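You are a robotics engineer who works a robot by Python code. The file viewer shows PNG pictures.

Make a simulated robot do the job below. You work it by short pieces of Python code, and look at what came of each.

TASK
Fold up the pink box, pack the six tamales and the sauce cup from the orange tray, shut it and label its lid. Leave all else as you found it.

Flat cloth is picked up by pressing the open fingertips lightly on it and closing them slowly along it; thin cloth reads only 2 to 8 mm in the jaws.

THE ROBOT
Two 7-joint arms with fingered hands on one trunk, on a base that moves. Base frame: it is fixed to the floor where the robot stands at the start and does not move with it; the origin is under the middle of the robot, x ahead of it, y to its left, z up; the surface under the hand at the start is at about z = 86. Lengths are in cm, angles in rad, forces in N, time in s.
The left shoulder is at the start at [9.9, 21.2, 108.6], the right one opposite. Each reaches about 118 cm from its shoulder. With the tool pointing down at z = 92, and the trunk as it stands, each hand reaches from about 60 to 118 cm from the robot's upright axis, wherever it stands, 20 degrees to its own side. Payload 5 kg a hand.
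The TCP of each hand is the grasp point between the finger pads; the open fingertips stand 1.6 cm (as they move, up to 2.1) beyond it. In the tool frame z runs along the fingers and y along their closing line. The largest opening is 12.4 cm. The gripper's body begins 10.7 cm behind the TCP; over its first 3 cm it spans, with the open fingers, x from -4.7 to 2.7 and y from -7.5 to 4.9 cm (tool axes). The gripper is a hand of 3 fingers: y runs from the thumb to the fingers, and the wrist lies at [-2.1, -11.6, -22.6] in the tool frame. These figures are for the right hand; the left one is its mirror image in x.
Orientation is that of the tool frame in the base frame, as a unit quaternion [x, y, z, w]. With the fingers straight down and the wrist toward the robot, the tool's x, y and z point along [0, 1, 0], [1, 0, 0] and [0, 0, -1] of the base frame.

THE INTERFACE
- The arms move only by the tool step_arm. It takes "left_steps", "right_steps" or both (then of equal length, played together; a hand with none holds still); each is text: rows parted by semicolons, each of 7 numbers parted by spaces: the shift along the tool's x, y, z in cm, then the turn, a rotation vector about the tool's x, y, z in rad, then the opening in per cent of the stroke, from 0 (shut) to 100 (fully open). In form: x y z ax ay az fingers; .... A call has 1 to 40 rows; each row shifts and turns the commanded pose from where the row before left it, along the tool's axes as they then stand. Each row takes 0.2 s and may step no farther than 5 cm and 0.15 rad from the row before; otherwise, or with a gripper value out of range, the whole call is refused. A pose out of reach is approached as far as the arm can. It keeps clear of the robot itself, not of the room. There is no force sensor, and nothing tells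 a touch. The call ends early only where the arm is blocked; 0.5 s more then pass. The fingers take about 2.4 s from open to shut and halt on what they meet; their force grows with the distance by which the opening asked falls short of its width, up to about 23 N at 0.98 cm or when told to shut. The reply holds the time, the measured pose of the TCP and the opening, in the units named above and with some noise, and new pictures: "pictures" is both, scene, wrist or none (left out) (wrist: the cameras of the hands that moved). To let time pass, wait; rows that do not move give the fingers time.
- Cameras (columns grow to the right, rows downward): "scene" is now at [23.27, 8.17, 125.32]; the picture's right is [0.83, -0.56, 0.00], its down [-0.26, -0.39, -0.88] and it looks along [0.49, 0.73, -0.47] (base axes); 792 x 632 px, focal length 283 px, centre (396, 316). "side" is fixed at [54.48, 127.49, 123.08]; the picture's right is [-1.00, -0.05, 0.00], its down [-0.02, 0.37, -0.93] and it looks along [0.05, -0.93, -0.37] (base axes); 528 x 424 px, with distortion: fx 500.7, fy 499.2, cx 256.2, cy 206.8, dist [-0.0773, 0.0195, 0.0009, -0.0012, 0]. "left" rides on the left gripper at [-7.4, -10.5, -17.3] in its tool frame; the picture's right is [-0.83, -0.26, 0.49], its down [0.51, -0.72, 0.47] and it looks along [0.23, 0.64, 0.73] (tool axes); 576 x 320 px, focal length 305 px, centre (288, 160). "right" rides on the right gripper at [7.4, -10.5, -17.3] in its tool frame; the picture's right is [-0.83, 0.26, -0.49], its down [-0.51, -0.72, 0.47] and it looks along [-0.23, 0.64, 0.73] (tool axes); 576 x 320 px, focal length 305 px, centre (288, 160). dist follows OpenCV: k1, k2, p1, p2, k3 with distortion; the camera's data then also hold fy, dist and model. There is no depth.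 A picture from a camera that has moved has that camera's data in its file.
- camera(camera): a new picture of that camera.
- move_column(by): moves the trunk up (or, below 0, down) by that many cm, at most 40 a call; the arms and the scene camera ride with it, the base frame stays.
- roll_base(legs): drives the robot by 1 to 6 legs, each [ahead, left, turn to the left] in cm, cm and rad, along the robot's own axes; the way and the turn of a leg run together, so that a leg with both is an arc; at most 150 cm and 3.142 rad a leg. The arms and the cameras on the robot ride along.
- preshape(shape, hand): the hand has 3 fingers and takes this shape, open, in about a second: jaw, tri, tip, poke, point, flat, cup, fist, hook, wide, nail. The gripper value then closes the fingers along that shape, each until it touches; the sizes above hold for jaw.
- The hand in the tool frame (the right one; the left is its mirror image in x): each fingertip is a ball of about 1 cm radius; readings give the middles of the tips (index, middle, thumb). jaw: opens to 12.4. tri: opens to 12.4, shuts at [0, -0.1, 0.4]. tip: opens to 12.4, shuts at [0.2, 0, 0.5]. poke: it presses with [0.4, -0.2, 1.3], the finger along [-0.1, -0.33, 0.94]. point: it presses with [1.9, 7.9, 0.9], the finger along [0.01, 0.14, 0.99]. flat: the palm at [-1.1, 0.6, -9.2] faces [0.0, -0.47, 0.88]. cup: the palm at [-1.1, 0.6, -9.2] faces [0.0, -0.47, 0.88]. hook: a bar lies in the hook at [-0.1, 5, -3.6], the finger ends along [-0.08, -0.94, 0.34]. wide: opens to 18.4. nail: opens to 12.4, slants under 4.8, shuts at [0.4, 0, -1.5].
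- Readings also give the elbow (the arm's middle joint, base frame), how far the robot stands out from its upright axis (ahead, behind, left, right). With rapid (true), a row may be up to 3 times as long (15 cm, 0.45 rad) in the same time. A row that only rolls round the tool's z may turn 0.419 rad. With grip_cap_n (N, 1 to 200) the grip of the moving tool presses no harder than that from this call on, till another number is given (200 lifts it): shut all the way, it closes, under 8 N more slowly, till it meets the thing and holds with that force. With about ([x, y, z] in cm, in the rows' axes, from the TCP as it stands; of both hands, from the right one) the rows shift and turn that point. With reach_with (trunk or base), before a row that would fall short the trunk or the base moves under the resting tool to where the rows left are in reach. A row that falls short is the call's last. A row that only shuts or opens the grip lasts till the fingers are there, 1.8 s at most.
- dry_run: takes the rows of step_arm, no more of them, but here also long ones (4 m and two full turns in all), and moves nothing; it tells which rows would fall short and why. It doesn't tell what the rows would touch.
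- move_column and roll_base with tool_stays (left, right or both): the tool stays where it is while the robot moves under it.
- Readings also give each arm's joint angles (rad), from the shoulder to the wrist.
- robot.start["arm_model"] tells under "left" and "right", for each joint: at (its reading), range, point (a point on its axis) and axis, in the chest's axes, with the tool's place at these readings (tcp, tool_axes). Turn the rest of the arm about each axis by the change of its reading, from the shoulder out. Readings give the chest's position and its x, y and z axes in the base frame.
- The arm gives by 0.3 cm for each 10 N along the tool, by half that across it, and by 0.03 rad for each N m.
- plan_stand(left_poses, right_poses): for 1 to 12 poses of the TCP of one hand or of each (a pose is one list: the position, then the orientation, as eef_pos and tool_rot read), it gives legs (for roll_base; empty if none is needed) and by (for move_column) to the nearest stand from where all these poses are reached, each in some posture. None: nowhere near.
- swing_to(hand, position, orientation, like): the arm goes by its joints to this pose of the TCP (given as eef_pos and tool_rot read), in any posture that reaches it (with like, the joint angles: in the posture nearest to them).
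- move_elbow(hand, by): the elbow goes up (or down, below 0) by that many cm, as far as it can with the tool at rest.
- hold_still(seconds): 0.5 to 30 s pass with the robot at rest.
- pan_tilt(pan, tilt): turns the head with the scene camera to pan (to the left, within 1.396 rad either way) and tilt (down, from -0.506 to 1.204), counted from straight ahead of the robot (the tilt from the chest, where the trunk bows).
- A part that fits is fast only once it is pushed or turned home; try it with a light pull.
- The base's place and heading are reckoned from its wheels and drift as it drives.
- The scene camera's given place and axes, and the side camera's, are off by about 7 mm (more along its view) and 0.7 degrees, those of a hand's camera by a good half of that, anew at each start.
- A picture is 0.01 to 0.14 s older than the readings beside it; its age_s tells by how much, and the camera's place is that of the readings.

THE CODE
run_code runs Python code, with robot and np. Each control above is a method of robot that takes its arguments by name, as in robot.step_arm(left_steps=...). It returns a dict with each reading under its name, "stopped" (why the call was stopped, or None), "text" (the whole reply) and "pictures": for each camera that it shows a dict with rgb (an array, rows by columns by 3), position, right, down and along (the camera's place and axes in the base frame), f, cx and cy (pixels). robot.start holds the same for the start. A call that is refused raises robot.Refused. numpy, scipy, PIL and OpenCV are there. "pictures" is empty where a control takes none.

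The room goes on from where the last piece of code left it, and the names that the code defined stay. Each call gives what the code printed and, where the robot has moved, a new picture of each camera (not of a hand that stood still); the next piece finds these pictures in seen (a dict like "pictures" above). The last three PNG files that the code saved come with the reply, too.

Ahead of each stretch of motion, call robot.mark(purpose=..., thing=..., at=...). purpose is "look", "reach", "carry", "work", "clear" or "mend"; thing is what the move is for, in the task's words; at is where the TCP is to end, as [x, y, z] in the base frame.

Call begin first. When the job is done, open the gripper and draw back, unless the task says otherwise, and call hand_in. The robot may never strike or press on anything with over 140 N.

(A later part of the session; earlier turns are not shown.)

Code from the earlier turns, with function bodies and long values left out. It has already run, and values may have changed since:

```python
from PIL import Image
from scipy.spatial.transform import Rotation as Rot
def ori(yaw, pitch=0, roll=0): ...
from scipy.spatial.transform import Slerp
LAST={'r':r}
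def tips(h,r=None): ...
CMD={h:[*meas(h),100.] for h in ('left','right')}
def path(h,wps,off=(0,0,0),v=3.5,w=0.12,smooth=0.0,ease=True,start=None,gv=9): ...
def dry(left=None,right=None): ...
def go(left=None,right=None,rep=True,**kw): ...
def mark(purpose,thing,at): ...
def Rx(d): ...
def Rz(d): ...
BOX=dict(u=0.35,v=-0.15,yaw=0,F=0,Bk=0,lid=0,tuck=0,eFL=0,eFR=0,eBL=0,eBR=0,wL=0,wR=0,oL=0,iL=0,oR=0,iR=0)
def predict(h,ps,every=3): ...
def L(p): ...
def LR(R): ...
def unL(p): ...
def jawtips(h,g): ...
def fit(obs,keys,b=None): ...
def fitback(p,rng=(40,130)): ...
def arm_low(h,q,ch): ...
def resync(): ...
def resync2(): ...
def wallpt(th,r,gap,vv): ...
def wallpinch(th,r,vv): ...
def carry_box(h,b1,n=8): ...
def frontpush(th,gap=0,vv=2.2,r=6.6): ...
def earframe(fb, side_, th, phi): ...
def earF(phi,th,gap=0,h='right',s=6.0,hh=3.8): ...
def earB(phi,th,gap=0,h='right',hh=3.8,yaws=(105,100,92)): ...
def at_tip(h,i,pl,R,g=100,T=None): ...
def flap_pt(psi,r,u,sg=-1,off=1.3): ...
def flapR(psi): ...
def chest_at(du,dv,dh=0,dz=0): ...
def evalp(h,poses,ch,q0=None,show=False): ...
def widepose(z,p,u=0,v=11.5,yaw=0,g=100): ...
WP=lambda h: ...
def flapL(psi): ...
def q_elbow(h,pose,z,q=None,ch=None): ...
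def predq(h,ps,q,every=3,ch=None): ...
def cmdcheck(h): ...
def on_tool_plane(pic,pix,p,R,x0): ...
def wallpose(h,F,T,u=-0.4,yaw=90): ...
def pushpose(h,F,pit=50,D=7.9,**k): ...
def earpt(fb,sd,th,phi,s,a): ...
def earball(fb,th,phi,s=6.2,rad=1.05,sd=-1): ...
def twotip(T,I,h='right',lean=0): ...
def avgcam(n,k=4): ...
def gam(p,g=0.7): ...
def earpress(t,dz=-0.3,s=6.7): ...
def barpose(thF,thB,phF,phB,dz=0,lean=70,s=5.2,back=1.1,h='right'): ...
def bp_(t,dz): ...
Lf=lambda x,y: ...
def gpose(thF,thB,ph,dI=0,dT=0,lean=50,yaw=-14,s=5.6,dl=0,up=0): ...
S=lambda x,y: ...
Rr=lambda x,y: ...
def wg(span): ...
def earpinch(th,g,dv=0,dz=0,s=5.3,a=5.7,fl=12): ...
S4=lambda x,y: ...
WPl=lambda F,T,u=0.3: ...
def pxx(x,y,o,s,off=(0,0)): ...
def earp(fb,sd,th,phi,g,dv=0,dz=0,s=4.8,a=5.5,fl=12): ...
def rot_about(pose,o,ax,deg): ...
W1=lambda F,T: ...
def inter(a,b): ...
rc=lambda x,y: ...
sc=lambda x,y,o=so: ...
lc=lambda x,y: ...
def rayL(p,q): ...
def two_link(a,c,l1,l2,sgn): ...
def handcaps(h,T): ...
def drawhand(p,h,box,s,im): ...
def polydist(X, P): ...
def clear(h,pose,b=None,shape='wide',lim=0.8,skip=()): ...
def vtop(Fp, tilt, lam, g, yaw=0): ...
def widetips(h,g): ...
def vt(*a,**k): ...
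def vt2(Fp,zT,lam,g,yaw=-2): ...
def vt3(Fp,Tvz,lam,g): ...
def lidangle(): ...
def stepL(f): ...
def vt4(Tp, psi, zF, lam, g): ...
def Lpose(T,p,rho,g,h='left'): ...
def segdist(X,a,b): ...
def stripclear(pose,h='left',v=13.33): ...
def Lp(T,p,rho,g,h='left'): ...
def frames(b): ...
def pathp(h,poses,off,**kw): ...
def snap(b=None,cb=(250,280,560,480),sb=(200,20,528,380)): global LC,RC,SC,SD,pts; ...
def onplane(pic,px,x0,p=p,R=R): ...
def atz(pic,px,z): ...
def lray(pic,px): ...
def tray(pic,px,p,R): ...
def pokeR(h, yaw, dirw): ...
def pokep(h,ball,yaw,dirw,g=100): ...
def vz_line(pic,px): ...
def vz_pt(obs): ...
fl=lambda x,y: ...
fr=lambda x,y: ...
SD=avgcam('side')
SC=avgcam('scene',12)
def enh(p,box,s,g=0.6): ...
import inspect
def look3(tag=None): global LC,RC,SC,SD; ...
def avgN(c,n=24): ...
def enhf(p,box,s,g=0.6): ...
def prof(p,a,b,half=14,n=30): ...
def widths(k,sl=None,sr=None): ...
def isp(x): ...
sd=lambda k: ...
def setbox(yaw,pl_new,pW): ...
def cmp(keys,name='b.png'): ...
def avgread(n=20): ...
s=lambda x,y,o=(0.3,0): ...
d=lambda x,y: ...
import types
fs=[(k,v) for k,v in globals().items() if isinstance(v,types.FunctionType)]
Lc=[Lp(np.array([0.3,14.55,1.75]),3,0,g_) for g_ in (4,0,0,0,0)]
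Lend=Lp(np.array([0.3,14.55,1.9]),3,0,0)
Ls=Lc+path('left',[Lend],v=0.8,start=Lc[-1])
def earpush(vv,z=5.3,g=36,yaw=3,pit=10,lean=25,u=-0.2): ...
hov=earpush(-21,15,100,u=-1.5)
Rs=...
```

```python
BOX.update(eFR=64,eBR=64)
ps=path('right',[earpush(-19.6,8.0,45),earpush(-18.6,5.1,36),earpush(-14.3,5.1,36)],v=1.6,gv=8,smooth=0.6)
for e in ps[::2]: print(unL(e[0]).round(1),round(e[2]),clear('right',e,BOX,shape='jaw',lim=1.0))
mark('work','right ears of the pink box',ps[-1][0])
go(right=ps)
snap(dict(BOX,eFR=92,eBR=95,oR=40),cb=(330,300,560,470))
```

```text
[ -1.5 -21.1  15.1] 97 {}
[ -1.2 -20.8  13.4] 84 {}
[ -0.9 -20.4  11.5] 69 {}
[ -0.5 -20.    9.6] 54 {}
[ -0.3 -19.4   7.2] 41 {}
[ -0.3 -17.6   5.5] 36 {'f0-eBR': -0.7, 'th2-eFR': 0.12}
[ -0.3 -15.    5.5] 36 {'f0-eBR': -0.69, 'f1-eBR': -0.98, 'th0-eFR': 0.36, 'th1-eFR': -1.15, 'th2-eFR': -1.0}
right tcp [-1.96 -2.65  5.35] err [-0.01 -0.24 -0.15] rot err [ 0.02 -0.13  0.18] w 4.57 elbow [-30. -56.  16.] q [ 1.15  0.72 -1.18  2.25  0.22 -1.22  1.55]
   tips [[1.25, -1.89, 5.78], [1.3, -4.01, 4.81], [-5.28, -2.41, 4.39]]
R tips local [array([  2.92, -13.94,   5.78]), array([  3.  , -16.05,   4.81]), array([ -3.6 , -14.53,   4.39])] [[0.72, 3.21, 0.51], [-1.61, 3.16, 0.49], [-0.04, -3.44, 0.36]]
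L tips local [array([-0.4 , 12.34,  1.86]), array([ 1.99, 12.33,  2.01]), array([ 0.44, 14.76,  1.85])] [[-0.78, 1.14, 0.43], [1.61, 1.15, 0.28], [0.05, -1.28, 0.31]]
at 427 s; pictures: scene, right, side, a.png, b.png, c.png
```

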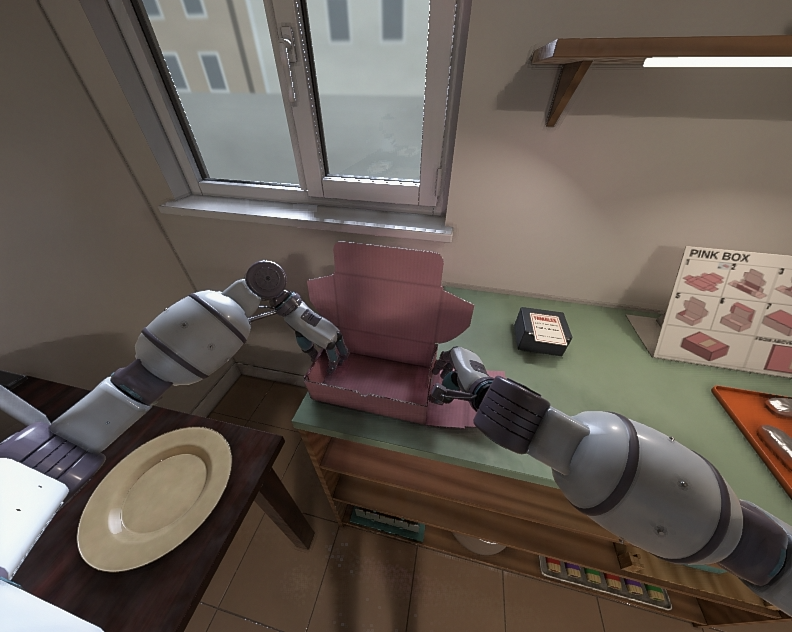

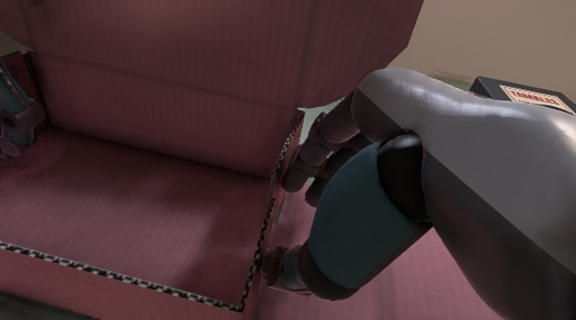

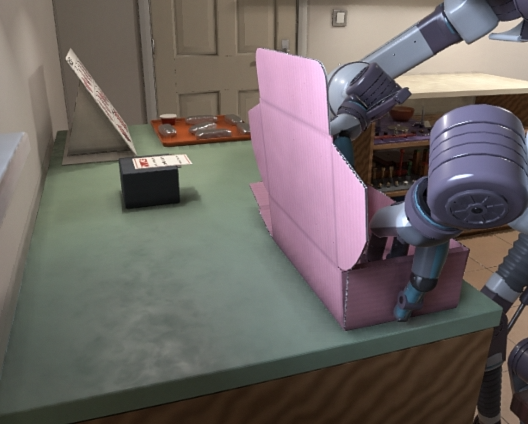

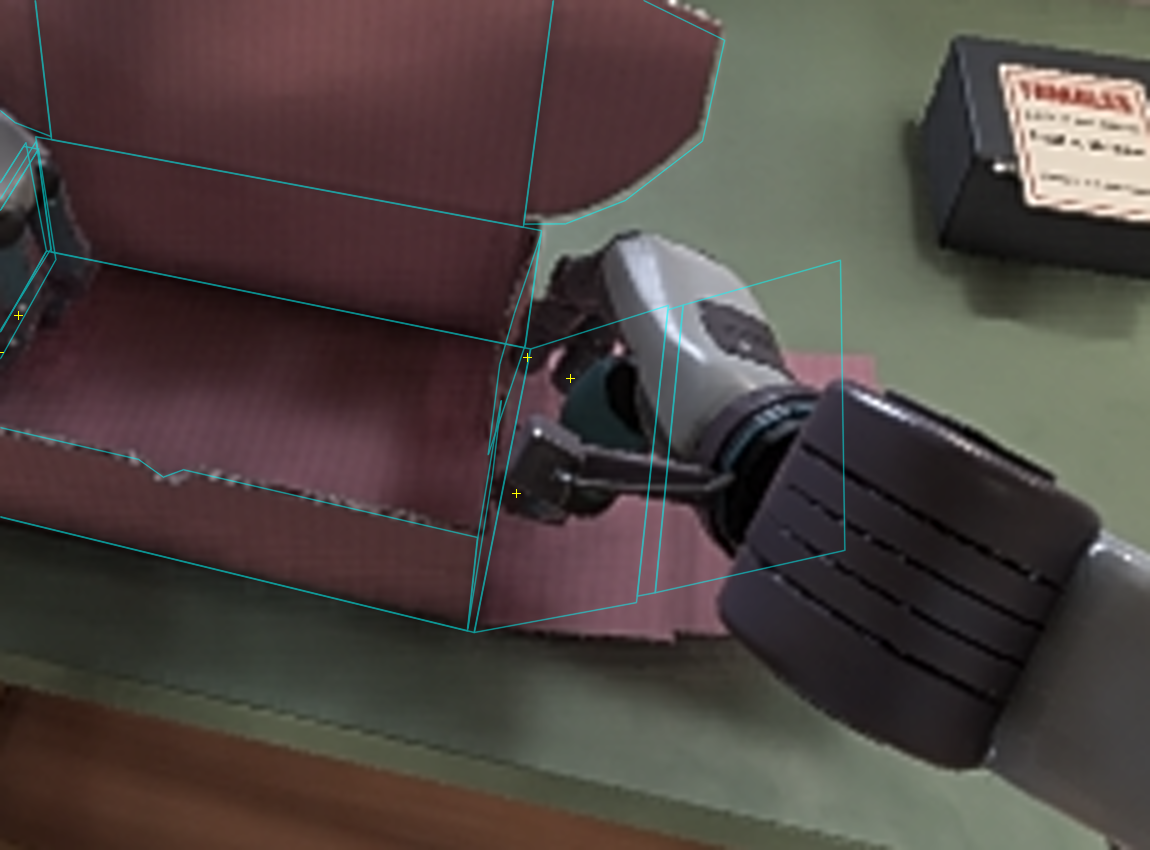

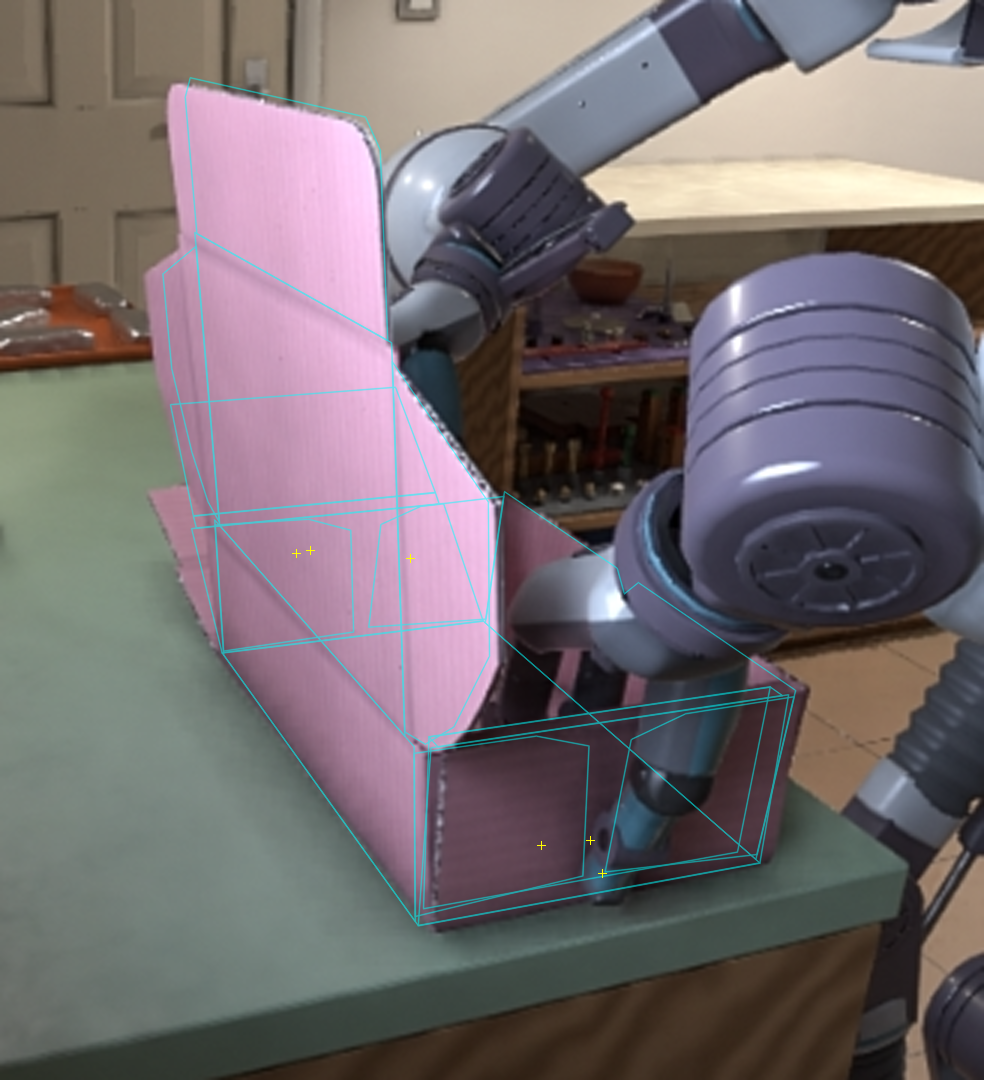

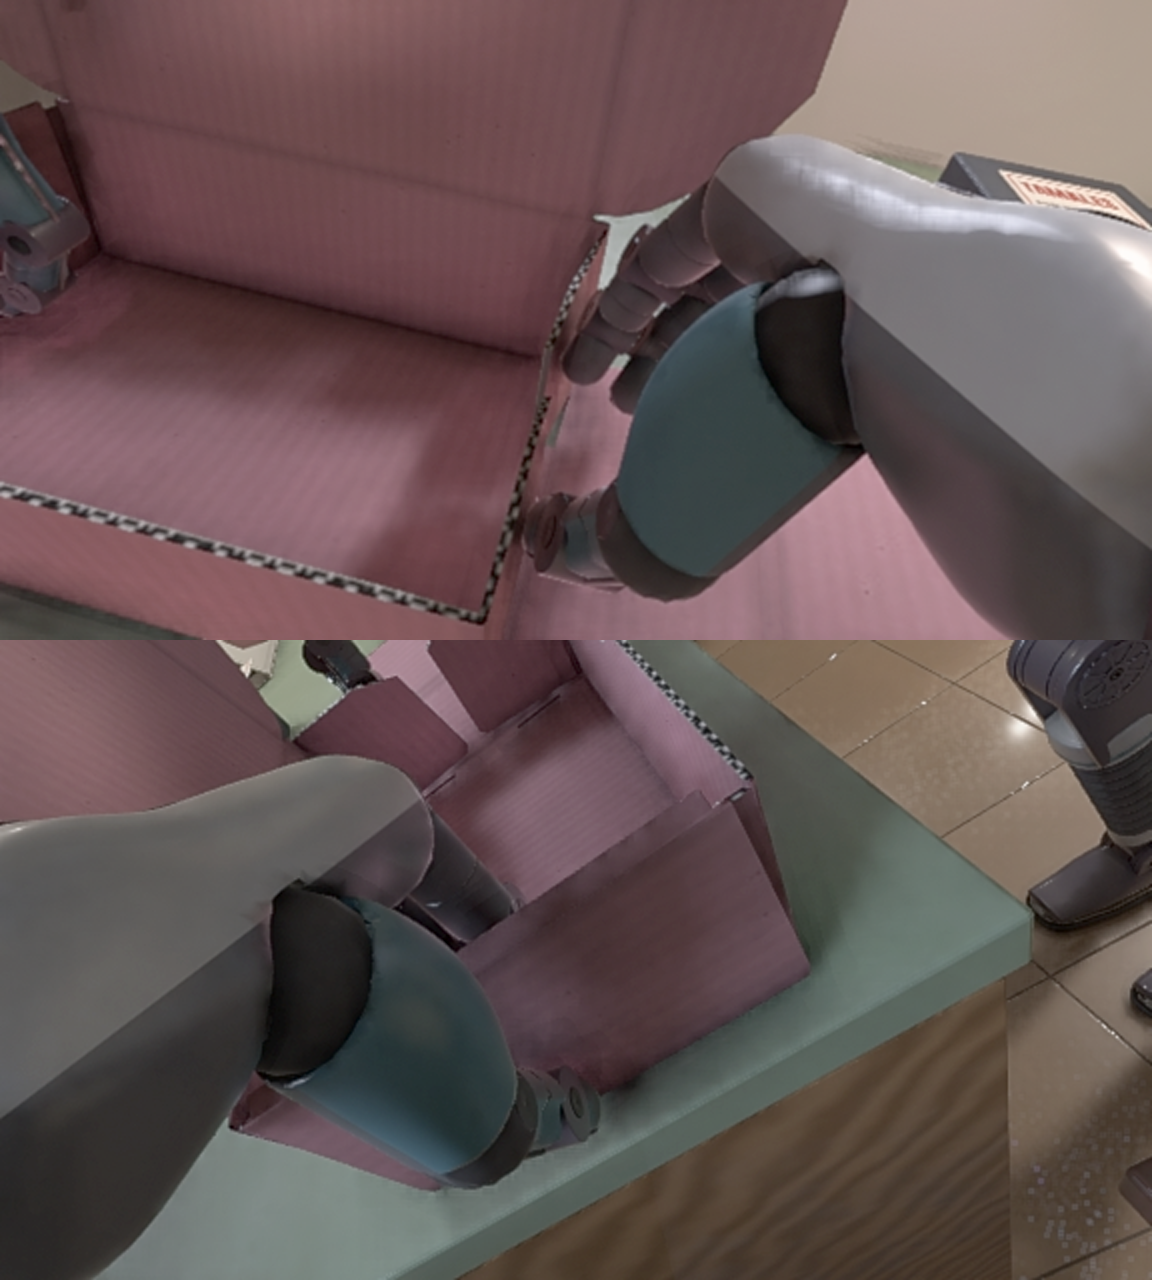

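```python
# box pose now from the scene picture
s=lambda x,y,o=(0.3,0):pxx(x,y,(330,300),5,o)
Image.fromarray(enh(SC,(295,340,480,440),8)).save('a.png')
def hand2(h,F,T,u=0.0):
    """fingers' tips F=(v,z) and thumb tip T=(v,z) in box coordinates; finger pair centred on u"""
    F=np.array(F,float);T=np.array(T,float);d=F-T;D=np.linalg.norm(d);sg=np.sign(d[0]);pit=np.degrees(np.arctan2(d[1],abs(d[0])))
    g=float(np.clip((D-2.1)/12.3*100,0,100));R=ori(90*sg,pit);J=jawtips(h,g);c=(J[:2].mean(0)+np.array([J[:2,0].mean(),J[2,1],J[2,2]]))/2
    return [L(np.r_[u,(F+T)/2]-R@c),LR(R),g]
Lh=hand2('left',(-18.4,12.3),(-7.6,10.4));Ld=hand2('left',(-18.4,3.2),(-7.6,1.3));Le=hand2('left',(-14.1,4.4),(-7.6,1.1))
up=[CMD['left'][0]+np.array([0,0,1.5]),CMD['left'][1],22];up2=[CMD['left'][0]+np.array([0,-0.5,9.5]),CMD['left'][1],45]
Ls=path('left',[[CMD['left'][0],None,12],up,up2,Lh],v=3,smooth=0.7)
predict('left',Ls+path('left',[Ld,Le],start=Ls[-1]))
for e in Ls[::2]+[Ld,Le]: print(unL(e[0]).round(1),round(e[2]),clear('left',e,BOX,shape='jaw',lim=0.8))
def thumbR(v,z,pit=42,g=36):
    D=2.1+12.3*g/100;a=np.radians(pit);return hand2('right',(v+D*np.cos(a),z+D*np.sin(a)),(v,z),u=0.36)
Rw=thumbR(-33,2.2)
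Rm=[L(np.array([0,-27,10.])),Slerp([0,1],Rot.from_matrix([CMD['right'][1],Rw[1]]))(0.6).as_matrix(),36]
Rs=path('right',[earpush(-18,7.0),Rm,thumbR(-34.5,5),Rw],v=3,w=0.13,smooth=0.8)
predict('right',Rs)
for e in Rs[::2]+[Rw]: print(unL(e[0]).round(1),round(e[2]),clear('right',e,dict(BOX,eFR=90,eBR=90),shape='jaw',lim=0.8))
```

```text
0 [-1.  25.5  2.4] [ 0.84  0.87 -0.36  1.74  1.61 -1.54 -1.13] e 0.00 m 0.46 bulb,elb,wr [-11.  43.  21.] [-40.  51.  15.] [ 1. 38. 24.]
3 [-1.  25.4  5.6] [ 0.87  0.88 -0.35  1.77  1.63 -1.57 -1.09] e 0.00 m 0.43 bulb,elb,wr [-11.  43.  23.] [-39.  52.  16.] [ 1. 38. 28.]
6 [-1.1 22.5 11.7] [ 0.96  0.87 -0.35  1.83  1.67 -1.62 -0.96] e 0.00 m 0.39 bulb,elb,wr [-10.  41.  28.] [-37.  51.  17.] [ 1. 36. 33.]
9 [-1.5 13.9 11.8] [ 0.99  0.76 -0.41  1.89  1.61 -1.57 -0.84] e 0.00 m 0.44 bulb,elb,wr [-10.  35.  27.] [-34.  48.  15.] [ 1. 28. 33.]
12 [-1.8  5.1 11.8] [ 1.02  0.65 -0.49  1.93  1.53 -1.52 -0.74] e 0.00 m 0.49 bulb,elb,wr [-9. 28. 26.] [-31.  43.  13.] [ 1. 20. 32.]
15 [-2.  -0.9 11.8] [ 1.04  0.57 -0.54  1.94  1.47 -1.49 -0.67] e 0.00 m 0.52 bulb,elb,wr [-8. 23. 25.] [-30.  40.  11.] [ 0. 14. 32.]
18 [-2.  -0.9  4.8] [ 0.95  0.57 -0.57  1.89  1.42 -1.42 -0.77] e 0.00 m 0.59 bulb,elb,wr [-9. 23. 19.] [-32.  40.   9.] [ 0. 14. 25.]
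21 [-2.   0.7  3. ] [ 0.83  0.57 -0.45  1.83  1.58 -1.34 -0.96] e 0.00 m 0.67 bulb,elb,wr [-11.  27.  15.] [-37.  40.   7.] [ 0. 20. 20.]
23 [-2.   1.4  3.2] [ 0.79  0.57 -0.4   1.81  1.66 -1.32 -1.03] e 0.00 m 0.68 bulb,elb,wr [-11.  28.  13.] [-38.  40.   6.] [ 0. 22. 18.]
[ 0.3 13.5  2.4] 3 {'f0-floor': 0.66, 'f0-eBL': 0.54, 'f0-eFL': 0.05, 'f0-oL': 0.35, 'f0-iL': -0.5, 'f1-floor': 0.66, 'f1-eBL': 0.05, 'f1-oL': 0.35, 'f1-iL': -0.5, 'th2-eBL': 0.19, 'th2-eFL': 0.46, 'th2-oL': -0.15, 'th2-iL': 0.7}
[ 0.3 13.5  3.5] 18 {'f0-iL': 0.44, 'f1-iL': 0.44, 'th2-oL': 0.75}
[ 0.3 13.1  8.3] 35 {}
[ 0.2 10.5 11.7] 47 {}
[ 0.1  4.7 11.8] 54 {}
[-0.1 -1.1 11.8] 60 {}
[-0.2 -7.  11.8] 66 {}
[ -0.3 -11.9  11.8] 71 {}
[ -0.4 -13.    2.7] 72 {'f0-eFR': 0.5, 'f0-oR': 0.67, 'f1-eBR': 0.5, 'f1-oR': 0.67, 'th2-floor': 0.06, 'th2-table': 0.35}
[ -0.4 -10.7   3.2] 42 {'th2-floor': -0.15, 'th2-table': 0.14}
0 [-2.  -3.2  5.9] [ 1.15  0.73 -1.17  2.26  0.24 -1.23  1.55] e 0.00 m 0.25 bulb,elb,wr [-20. -28.  20.] [-30. -56.  16.] [-17. -14.  23.]
3 [-2.  -7.9  7.9] [ 1.17  0.91 -1.16  2.29  0.31 -0.94  1.43] e 0.00 m 0.23 bulb,elb,wr [-21. -35.  22.] [-34. -62.  21.] [-17. -22.  23.]
6 [ -1.9 -11.5   9. ] [ 1.27  1.08 -1.28  2.21  0.47 -0.42  1.13] e 0.00 m 0.30 bulb,elb,wr [-20. -42.  23.] [-37. -67.  27.] [-14. -30.  22.]
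9 [ -1.8 -15.    9.7] [ 1.84  1.14 -1.94  2.07  0.5   0.14  1.01] e 0.01 m 0.45 bulb,elb,wr [-16. -48.  26.] [-34. -69.  38.] [ -9. -37.  20.]
12 [ -1.9 -18.2   8.5] [ 1.96  1.08 -2.12  1.87  0.25  0.59  1.04] e 0.00 m 0.45 bulb,elb,wr [-12. -51.  25.] [-32. -68.  41.] [ -4. -42.  18.]
15 [ -1.9 -19.1   5.5] [ 1.92  1.01 -2.12  1.72  0.17  0.83  0.95] e 0.00 m 0.44 bulb,elb,wr [ -8. -51.  22.] [-29. -65.  39.] [ -0. -43.  15.]
16 [ -1.9 -18.8   4.8] [ 1.9   1.   -2.12  1.71  0.17  0.82  0.94] e 0.00 m 0.45 bulb,elb,wr [ -8. -51.  22.] [-29. -65.  39.] [ -0. -42.  14.]
[ -0.3 -15.3   5.9] 36 {'f0-eBR': -0.13, 'th2-eFR': 0.48}
[ -0.3 -18.7   7.5] 36 {}
[ -0.2 -21.2   8.3] 36 {}
[ -0.1 -23.6   9. ] 36 {}
[ -0.  -25.9   9.6] 36 {}
[ -0.  -28.1   9.4] 36 {}
[ -0.  -30.3   8.5] 36 {}
[ -0.  -31.5   6.8] 36 {}
[ -0.  -30.8   4.8] 36 {}
[ -0.  -30.8   4.8] 36 {}
at 427 s; pictures: a.png
```

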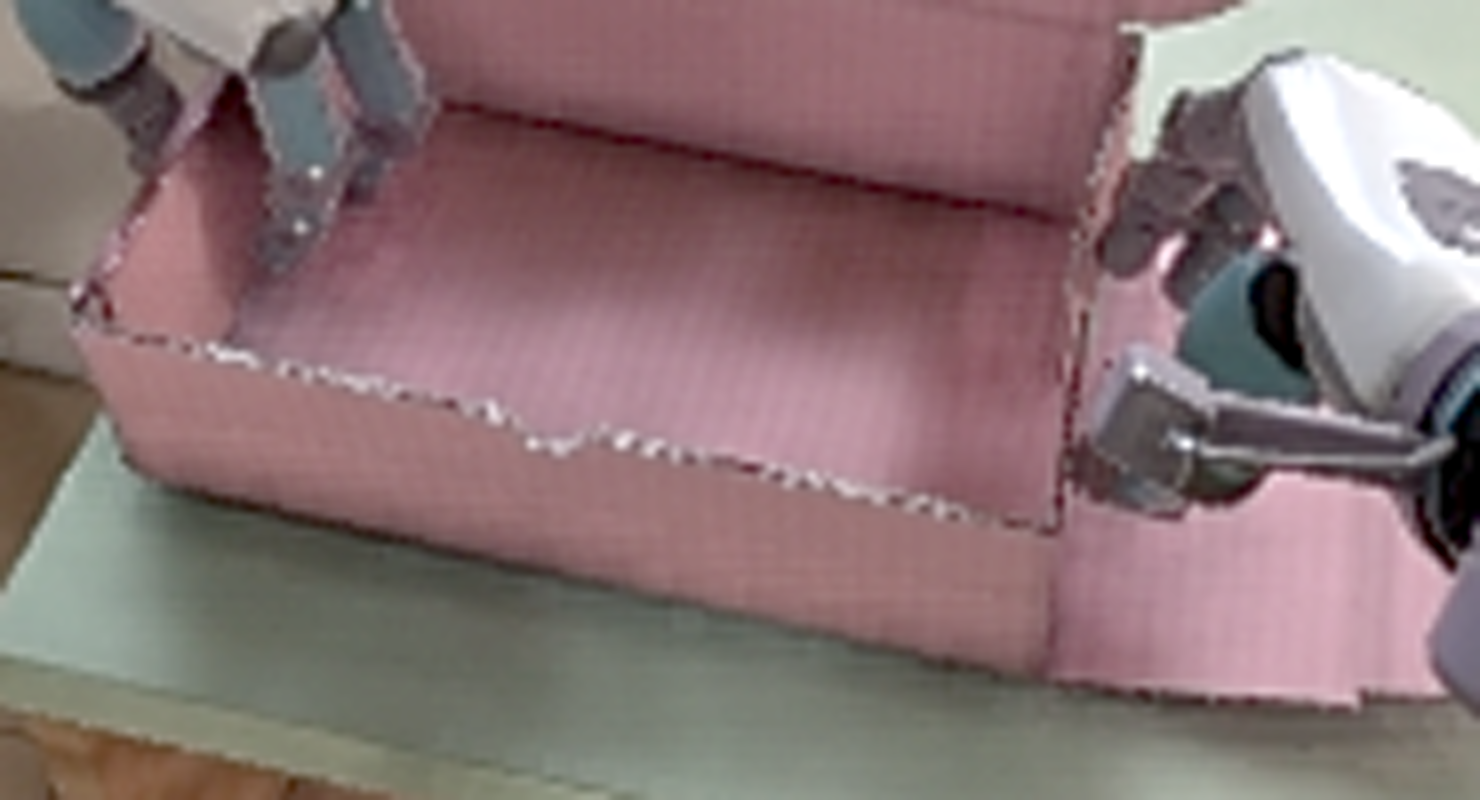

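```python
dry(right=Rs)
mark('reach','right side flap of the pink box',Rw[0])
go(right=Rs)
snap(dict(BOX),cb=(330,300,560,470))
```

```text
right 17 every row is in reach
right fingertips at the last pose, as now bent (base frame): [[52.0, 31.8, 92.4], [54.3, 32.5, 92.4], [54.3, 27.3, 88.1]]
right tcp [ -2.08 -19.     4.55] err [-0.2  -0.25 -0.2 ] rot err [ 0.08  0.42 -0.04] w 4.55 elbow [-28. -65.  40.] q [ 1.94  0.98 -2.18  1.71  0.23  0.83  0.89]
   tips [[-2.75, -16.27, 6.33], [-0.42, -16.35, 6.29], [-2.1, -21.28, 2.14]]
R tips local [array([ -0.9 , -28.36,   6.33]), array([  1.43, -28.41,   6.29]), array([ -0.2 , -33.37,   2.14])] [[0.72, 3.21, 0.51], [-1.61, 3.16, 0.49], [-0.02, -3.31, 0.26]]
L tips local [array([-0.33, 12.18,  1.94]), array([ 1.87, 12.35,  2.04]), array([ 0.45, 14.73,  1.86])] [[-0.72, 1.27, 0.37], [1.48, 1.1, 0.26], [0.05, -1.28, 0.31]]
at 432 s; pictures: scene, right, side, a.png, b.png, c.png
```

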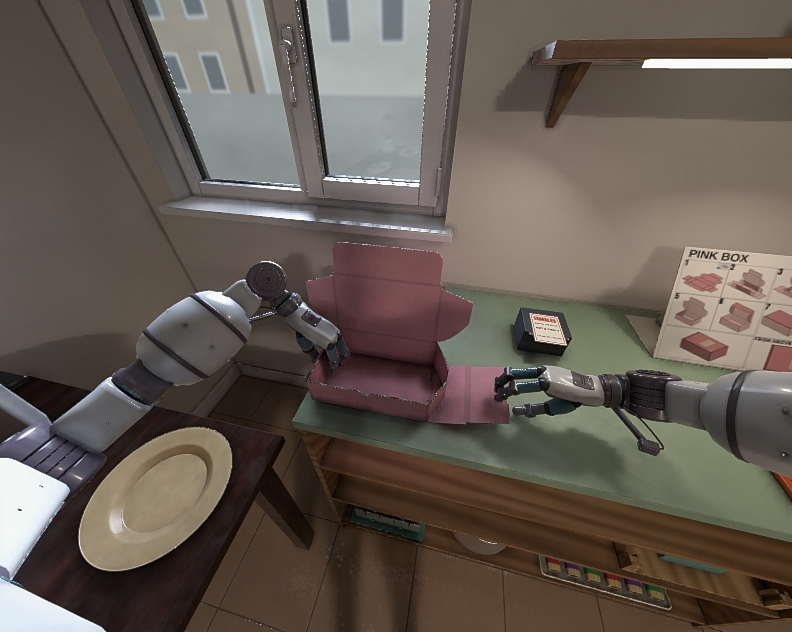

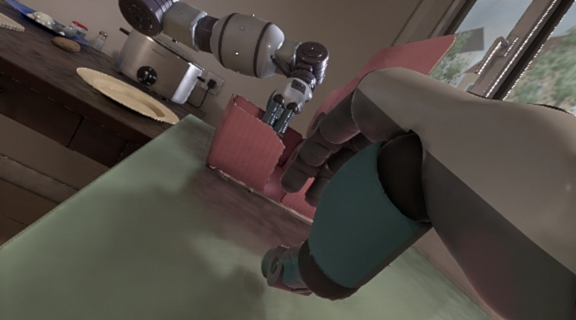

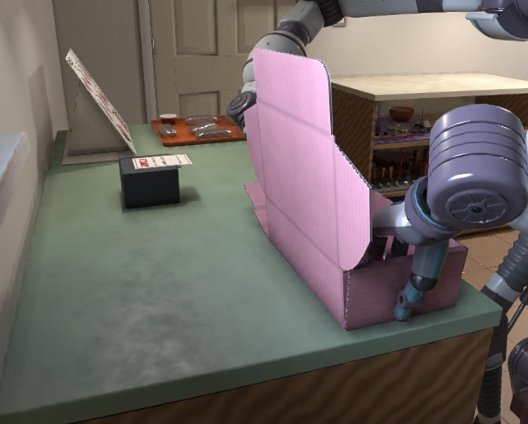

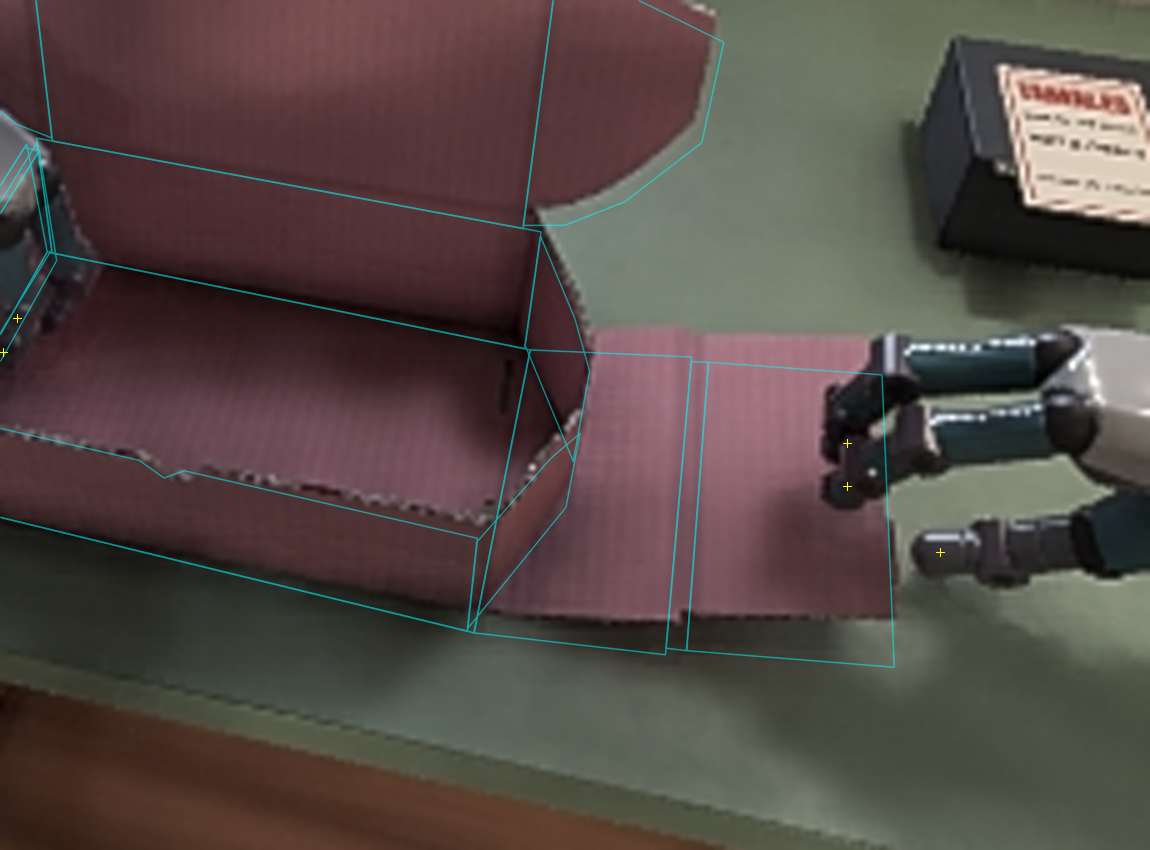

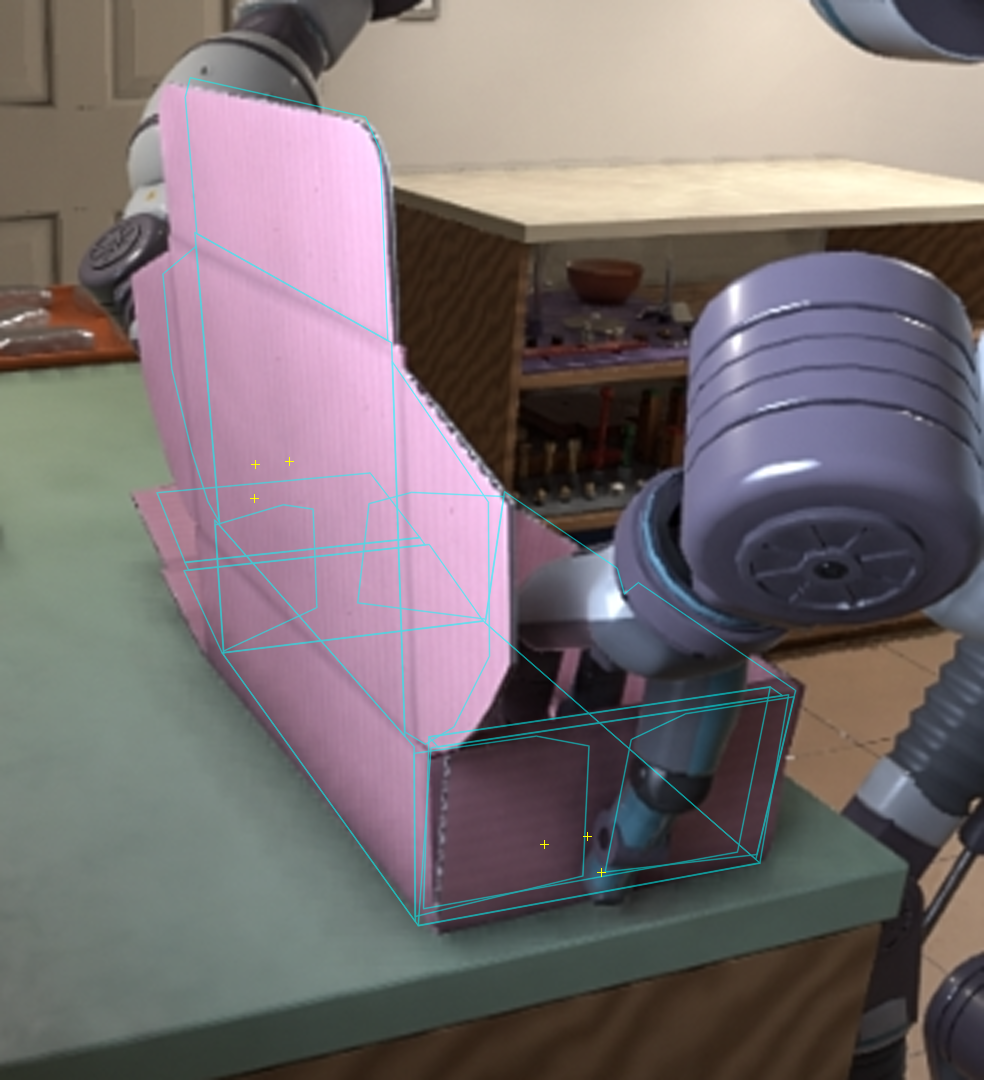

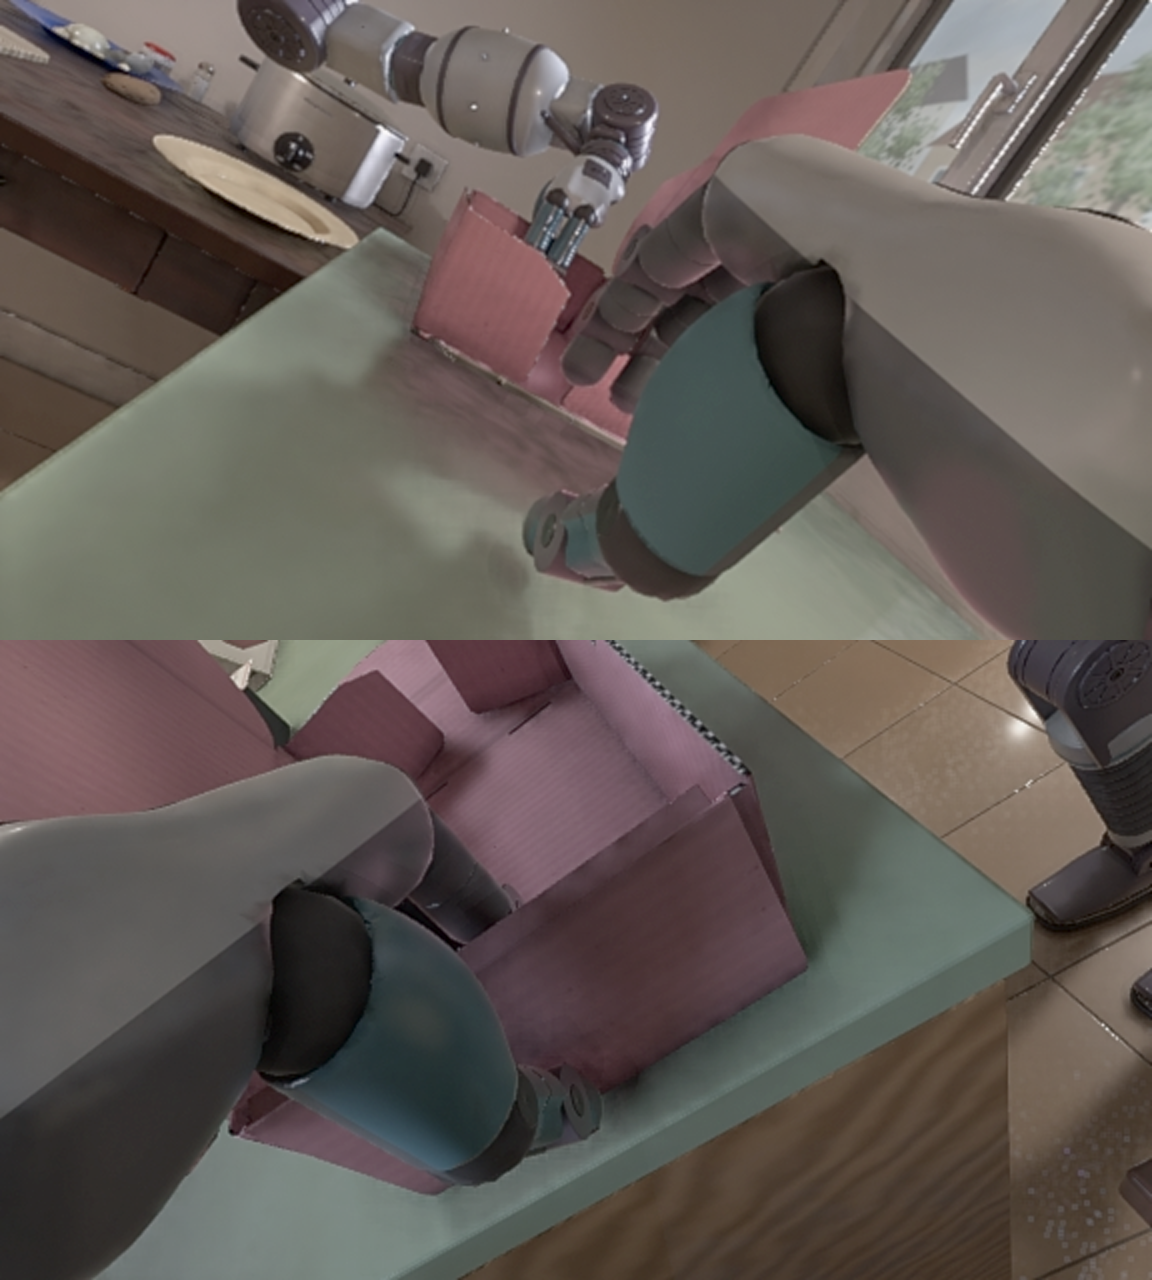

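```python
SCa=SC;SDa=SD
LAST['r']=robot.hold_still(seconds=1.5)
SC=avgcam('scene');SD=avgcam('side')
Image.fromarray(np.vstack([enh(p,(295,330,520,435),7) for p in (SCa,SC)])).save('a.png')
Image.fromarray(np.hstack([enh(p,(230,30,480,345),3,g=0.8) for p in (SDa,SD)])).save('b.png')
```

```text
at 433 s; pictures: scene, side, a.png, b.png
```

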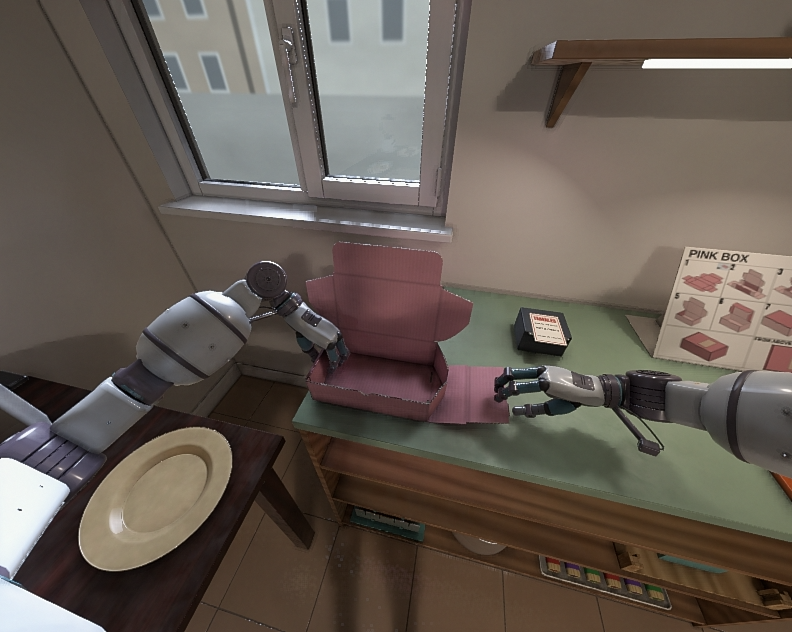

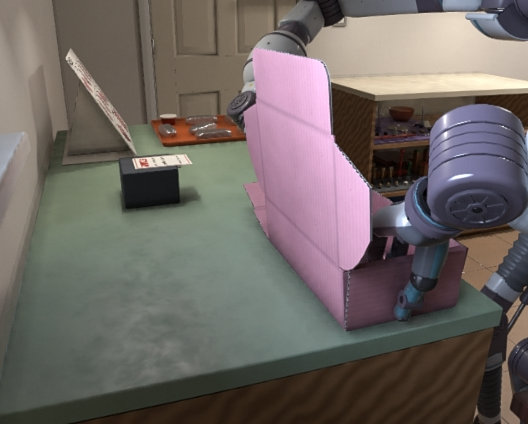

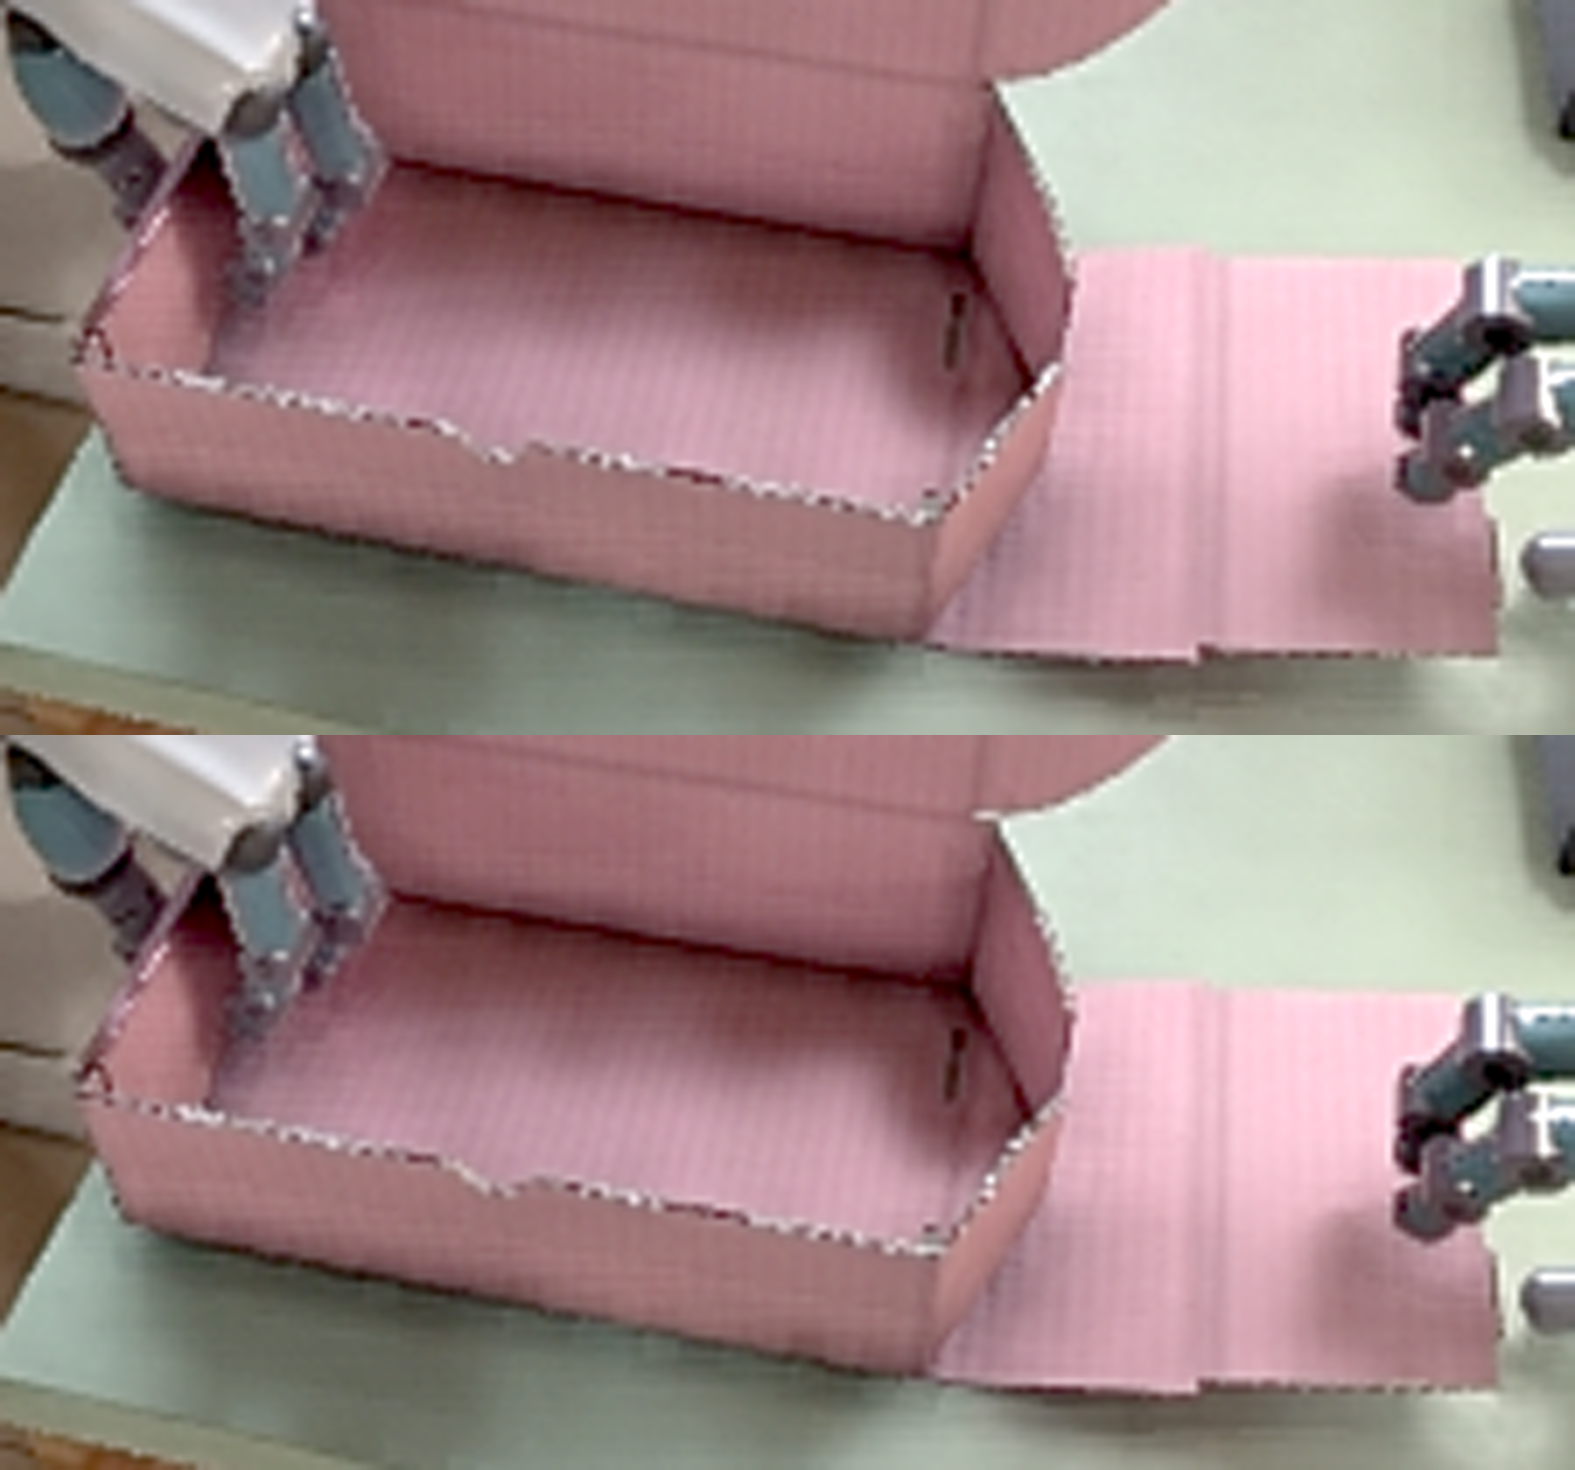

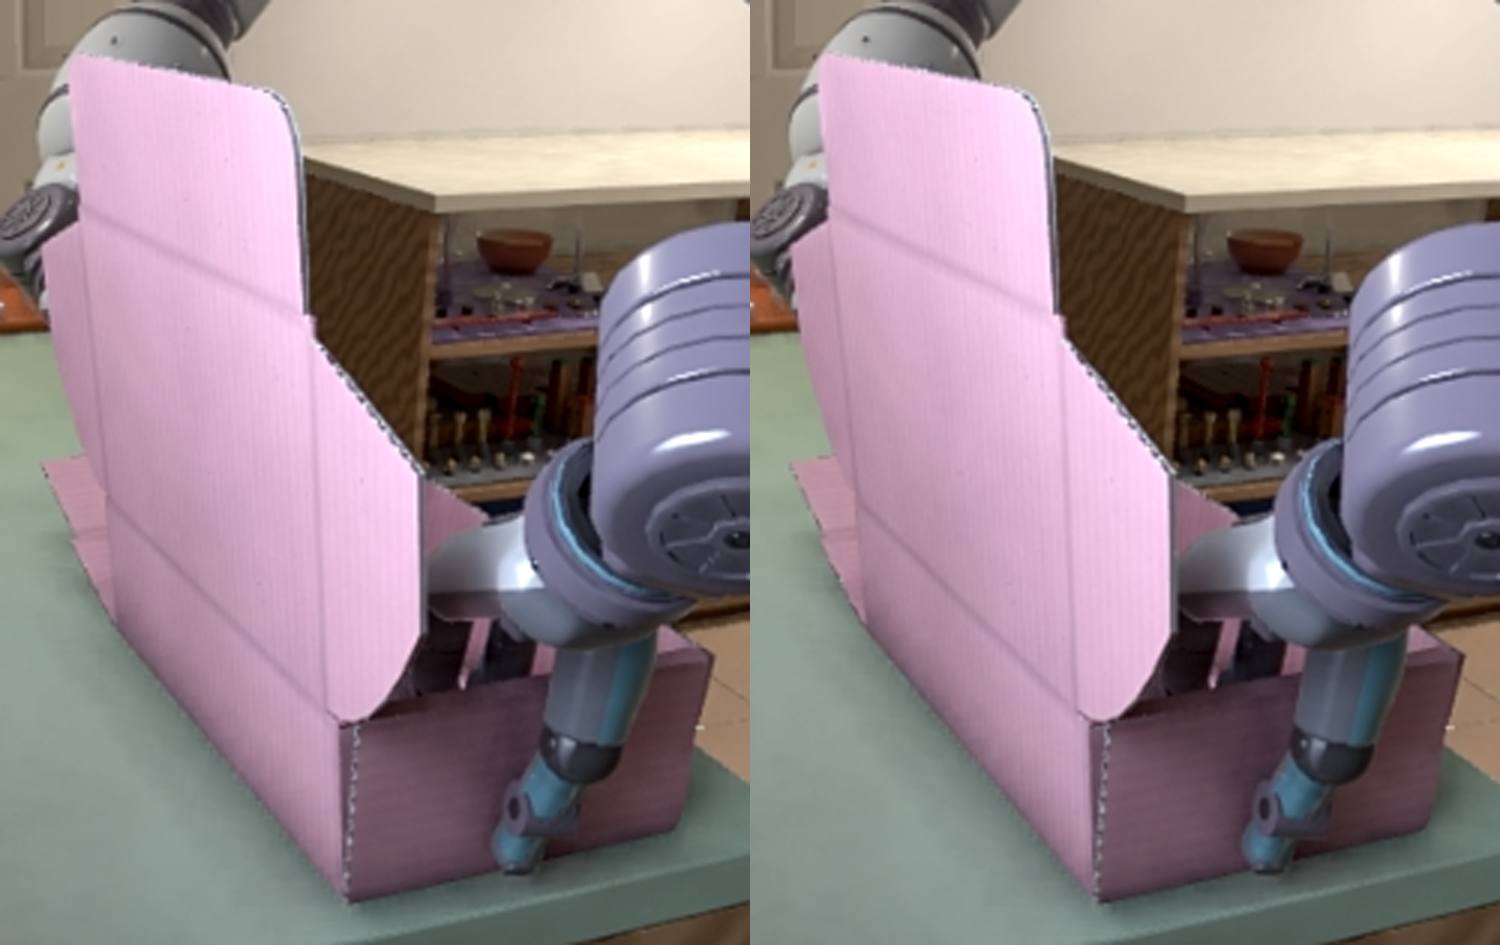

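```python
s=lambda x,y,o=(0.3,0):pxx(x,y,(295,330),7,o)
obs=[(SCa,('F',(-8.3,-13.45)),s(935,518)),(SCa,('F',(-8.3,13.45)),s(82,362,(1.5,0.3))),(SCa,('floor',(-8.3,-13.45,-0.1)),s(925,642)),(SCa,('floor',(-8.3,13.6,-0.1)),s(125,487,(1.5,0.3))),(SCa,('floor',(8.05,-13.3,0.15)),s(970,252)),(SCa,('Bk',(8.3,-13.45)),s(995,85)),
(SCa,('oR',(-8.2,-8.3)),s(1198,662)),(SCa,('oR',(8.2,-8.3)),s(1200,247)),(SCa,('iR',(-7.6,-8.15)),s(1497,657))]
f=fit(obs,['u','v','yaw','oR'],BOX);BOX.update(f);Q=Rz(BOX['yaw'])
print('L tips',[unL(t).round(2) for t in tips('left')],'R tips',[unL(t).round(2) for t in tips('right')])
Lh=hand2('left',(-18.4,12.0),(-7.6,10.1))
up=[CMD['left'][0]+np.array([0,0,1.5]),CMD['left'][1],22];up2=[CMD['left'][0]+np.array([0,-0.5,9.5]),CMD['left'][1],45]
Ls=path('left',[[CMD['left'][0],None,12],up,up2,Lh],v=3,smooth=0.7)
dry(left=Ls)
mark('reach','right ears of the pink box',Lh[0])
go(left=Ls)
snap(dict(BOX),cb=(330,300,560,470))
```

```text
{'u': -1.0, 'v': 12.2, 'yaw': 2.3, 'oR': 14.3} res 1.7
L tips [array([-0.29, 12.3 ,  1.86]), array([ 2.  , 12.14,  2.05]), array([ 0.71, 14.59,  1.87])] R tips [array([ -2.85, -28.37,   6.36]), array([ -0.53, -28.54,   6.32]), array([ -2.4 , -33.41,   2.17])]
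left 16 every row is in reach
left fingertips at the last pose, as now bent (base frame): [[48.4, 45.6, 97.4], [50.5, 46.5, 97.5], [48.3, 48.1, 97.1]]
left tcp [-1.01 -0.69 11.69] err [-0.14  0.09  0.19] rot err [0.07 0.11 0.11] w 8.39 elbow [-30.  40.  12.] q [ 1.04  0.57 -0.54  1.93  1.44 -1.47 -0.64]
   tips [[-1.68, -5.91, 12.14], [0.77, -5.93, 12.03], [-1.09, 4.51, 10.48]]
R tips local [array([ -2.86, -28.36,   6.36]), array([ -0.54, -28.54,   6.32]), array([ -2.41, -33.4 ,   2.17])] [[0.72, 3.21, 0.51], [-1.61, 3.16, 0.49], [-0.02, -3.31, 0.26]]
L tips local [array([ -1.38, -18.06,  12.14]), array([  1.07, -18.18,  12.03]), array([-0.37, -7.67, 10.48])] [[-0.89, 5.19, 0.45], [1.56, 5.29, 0.58], [0.14, -5.33, 0.3]]
at 437 s; pictures: scene, left, side, a.png, b.png, c.png
```

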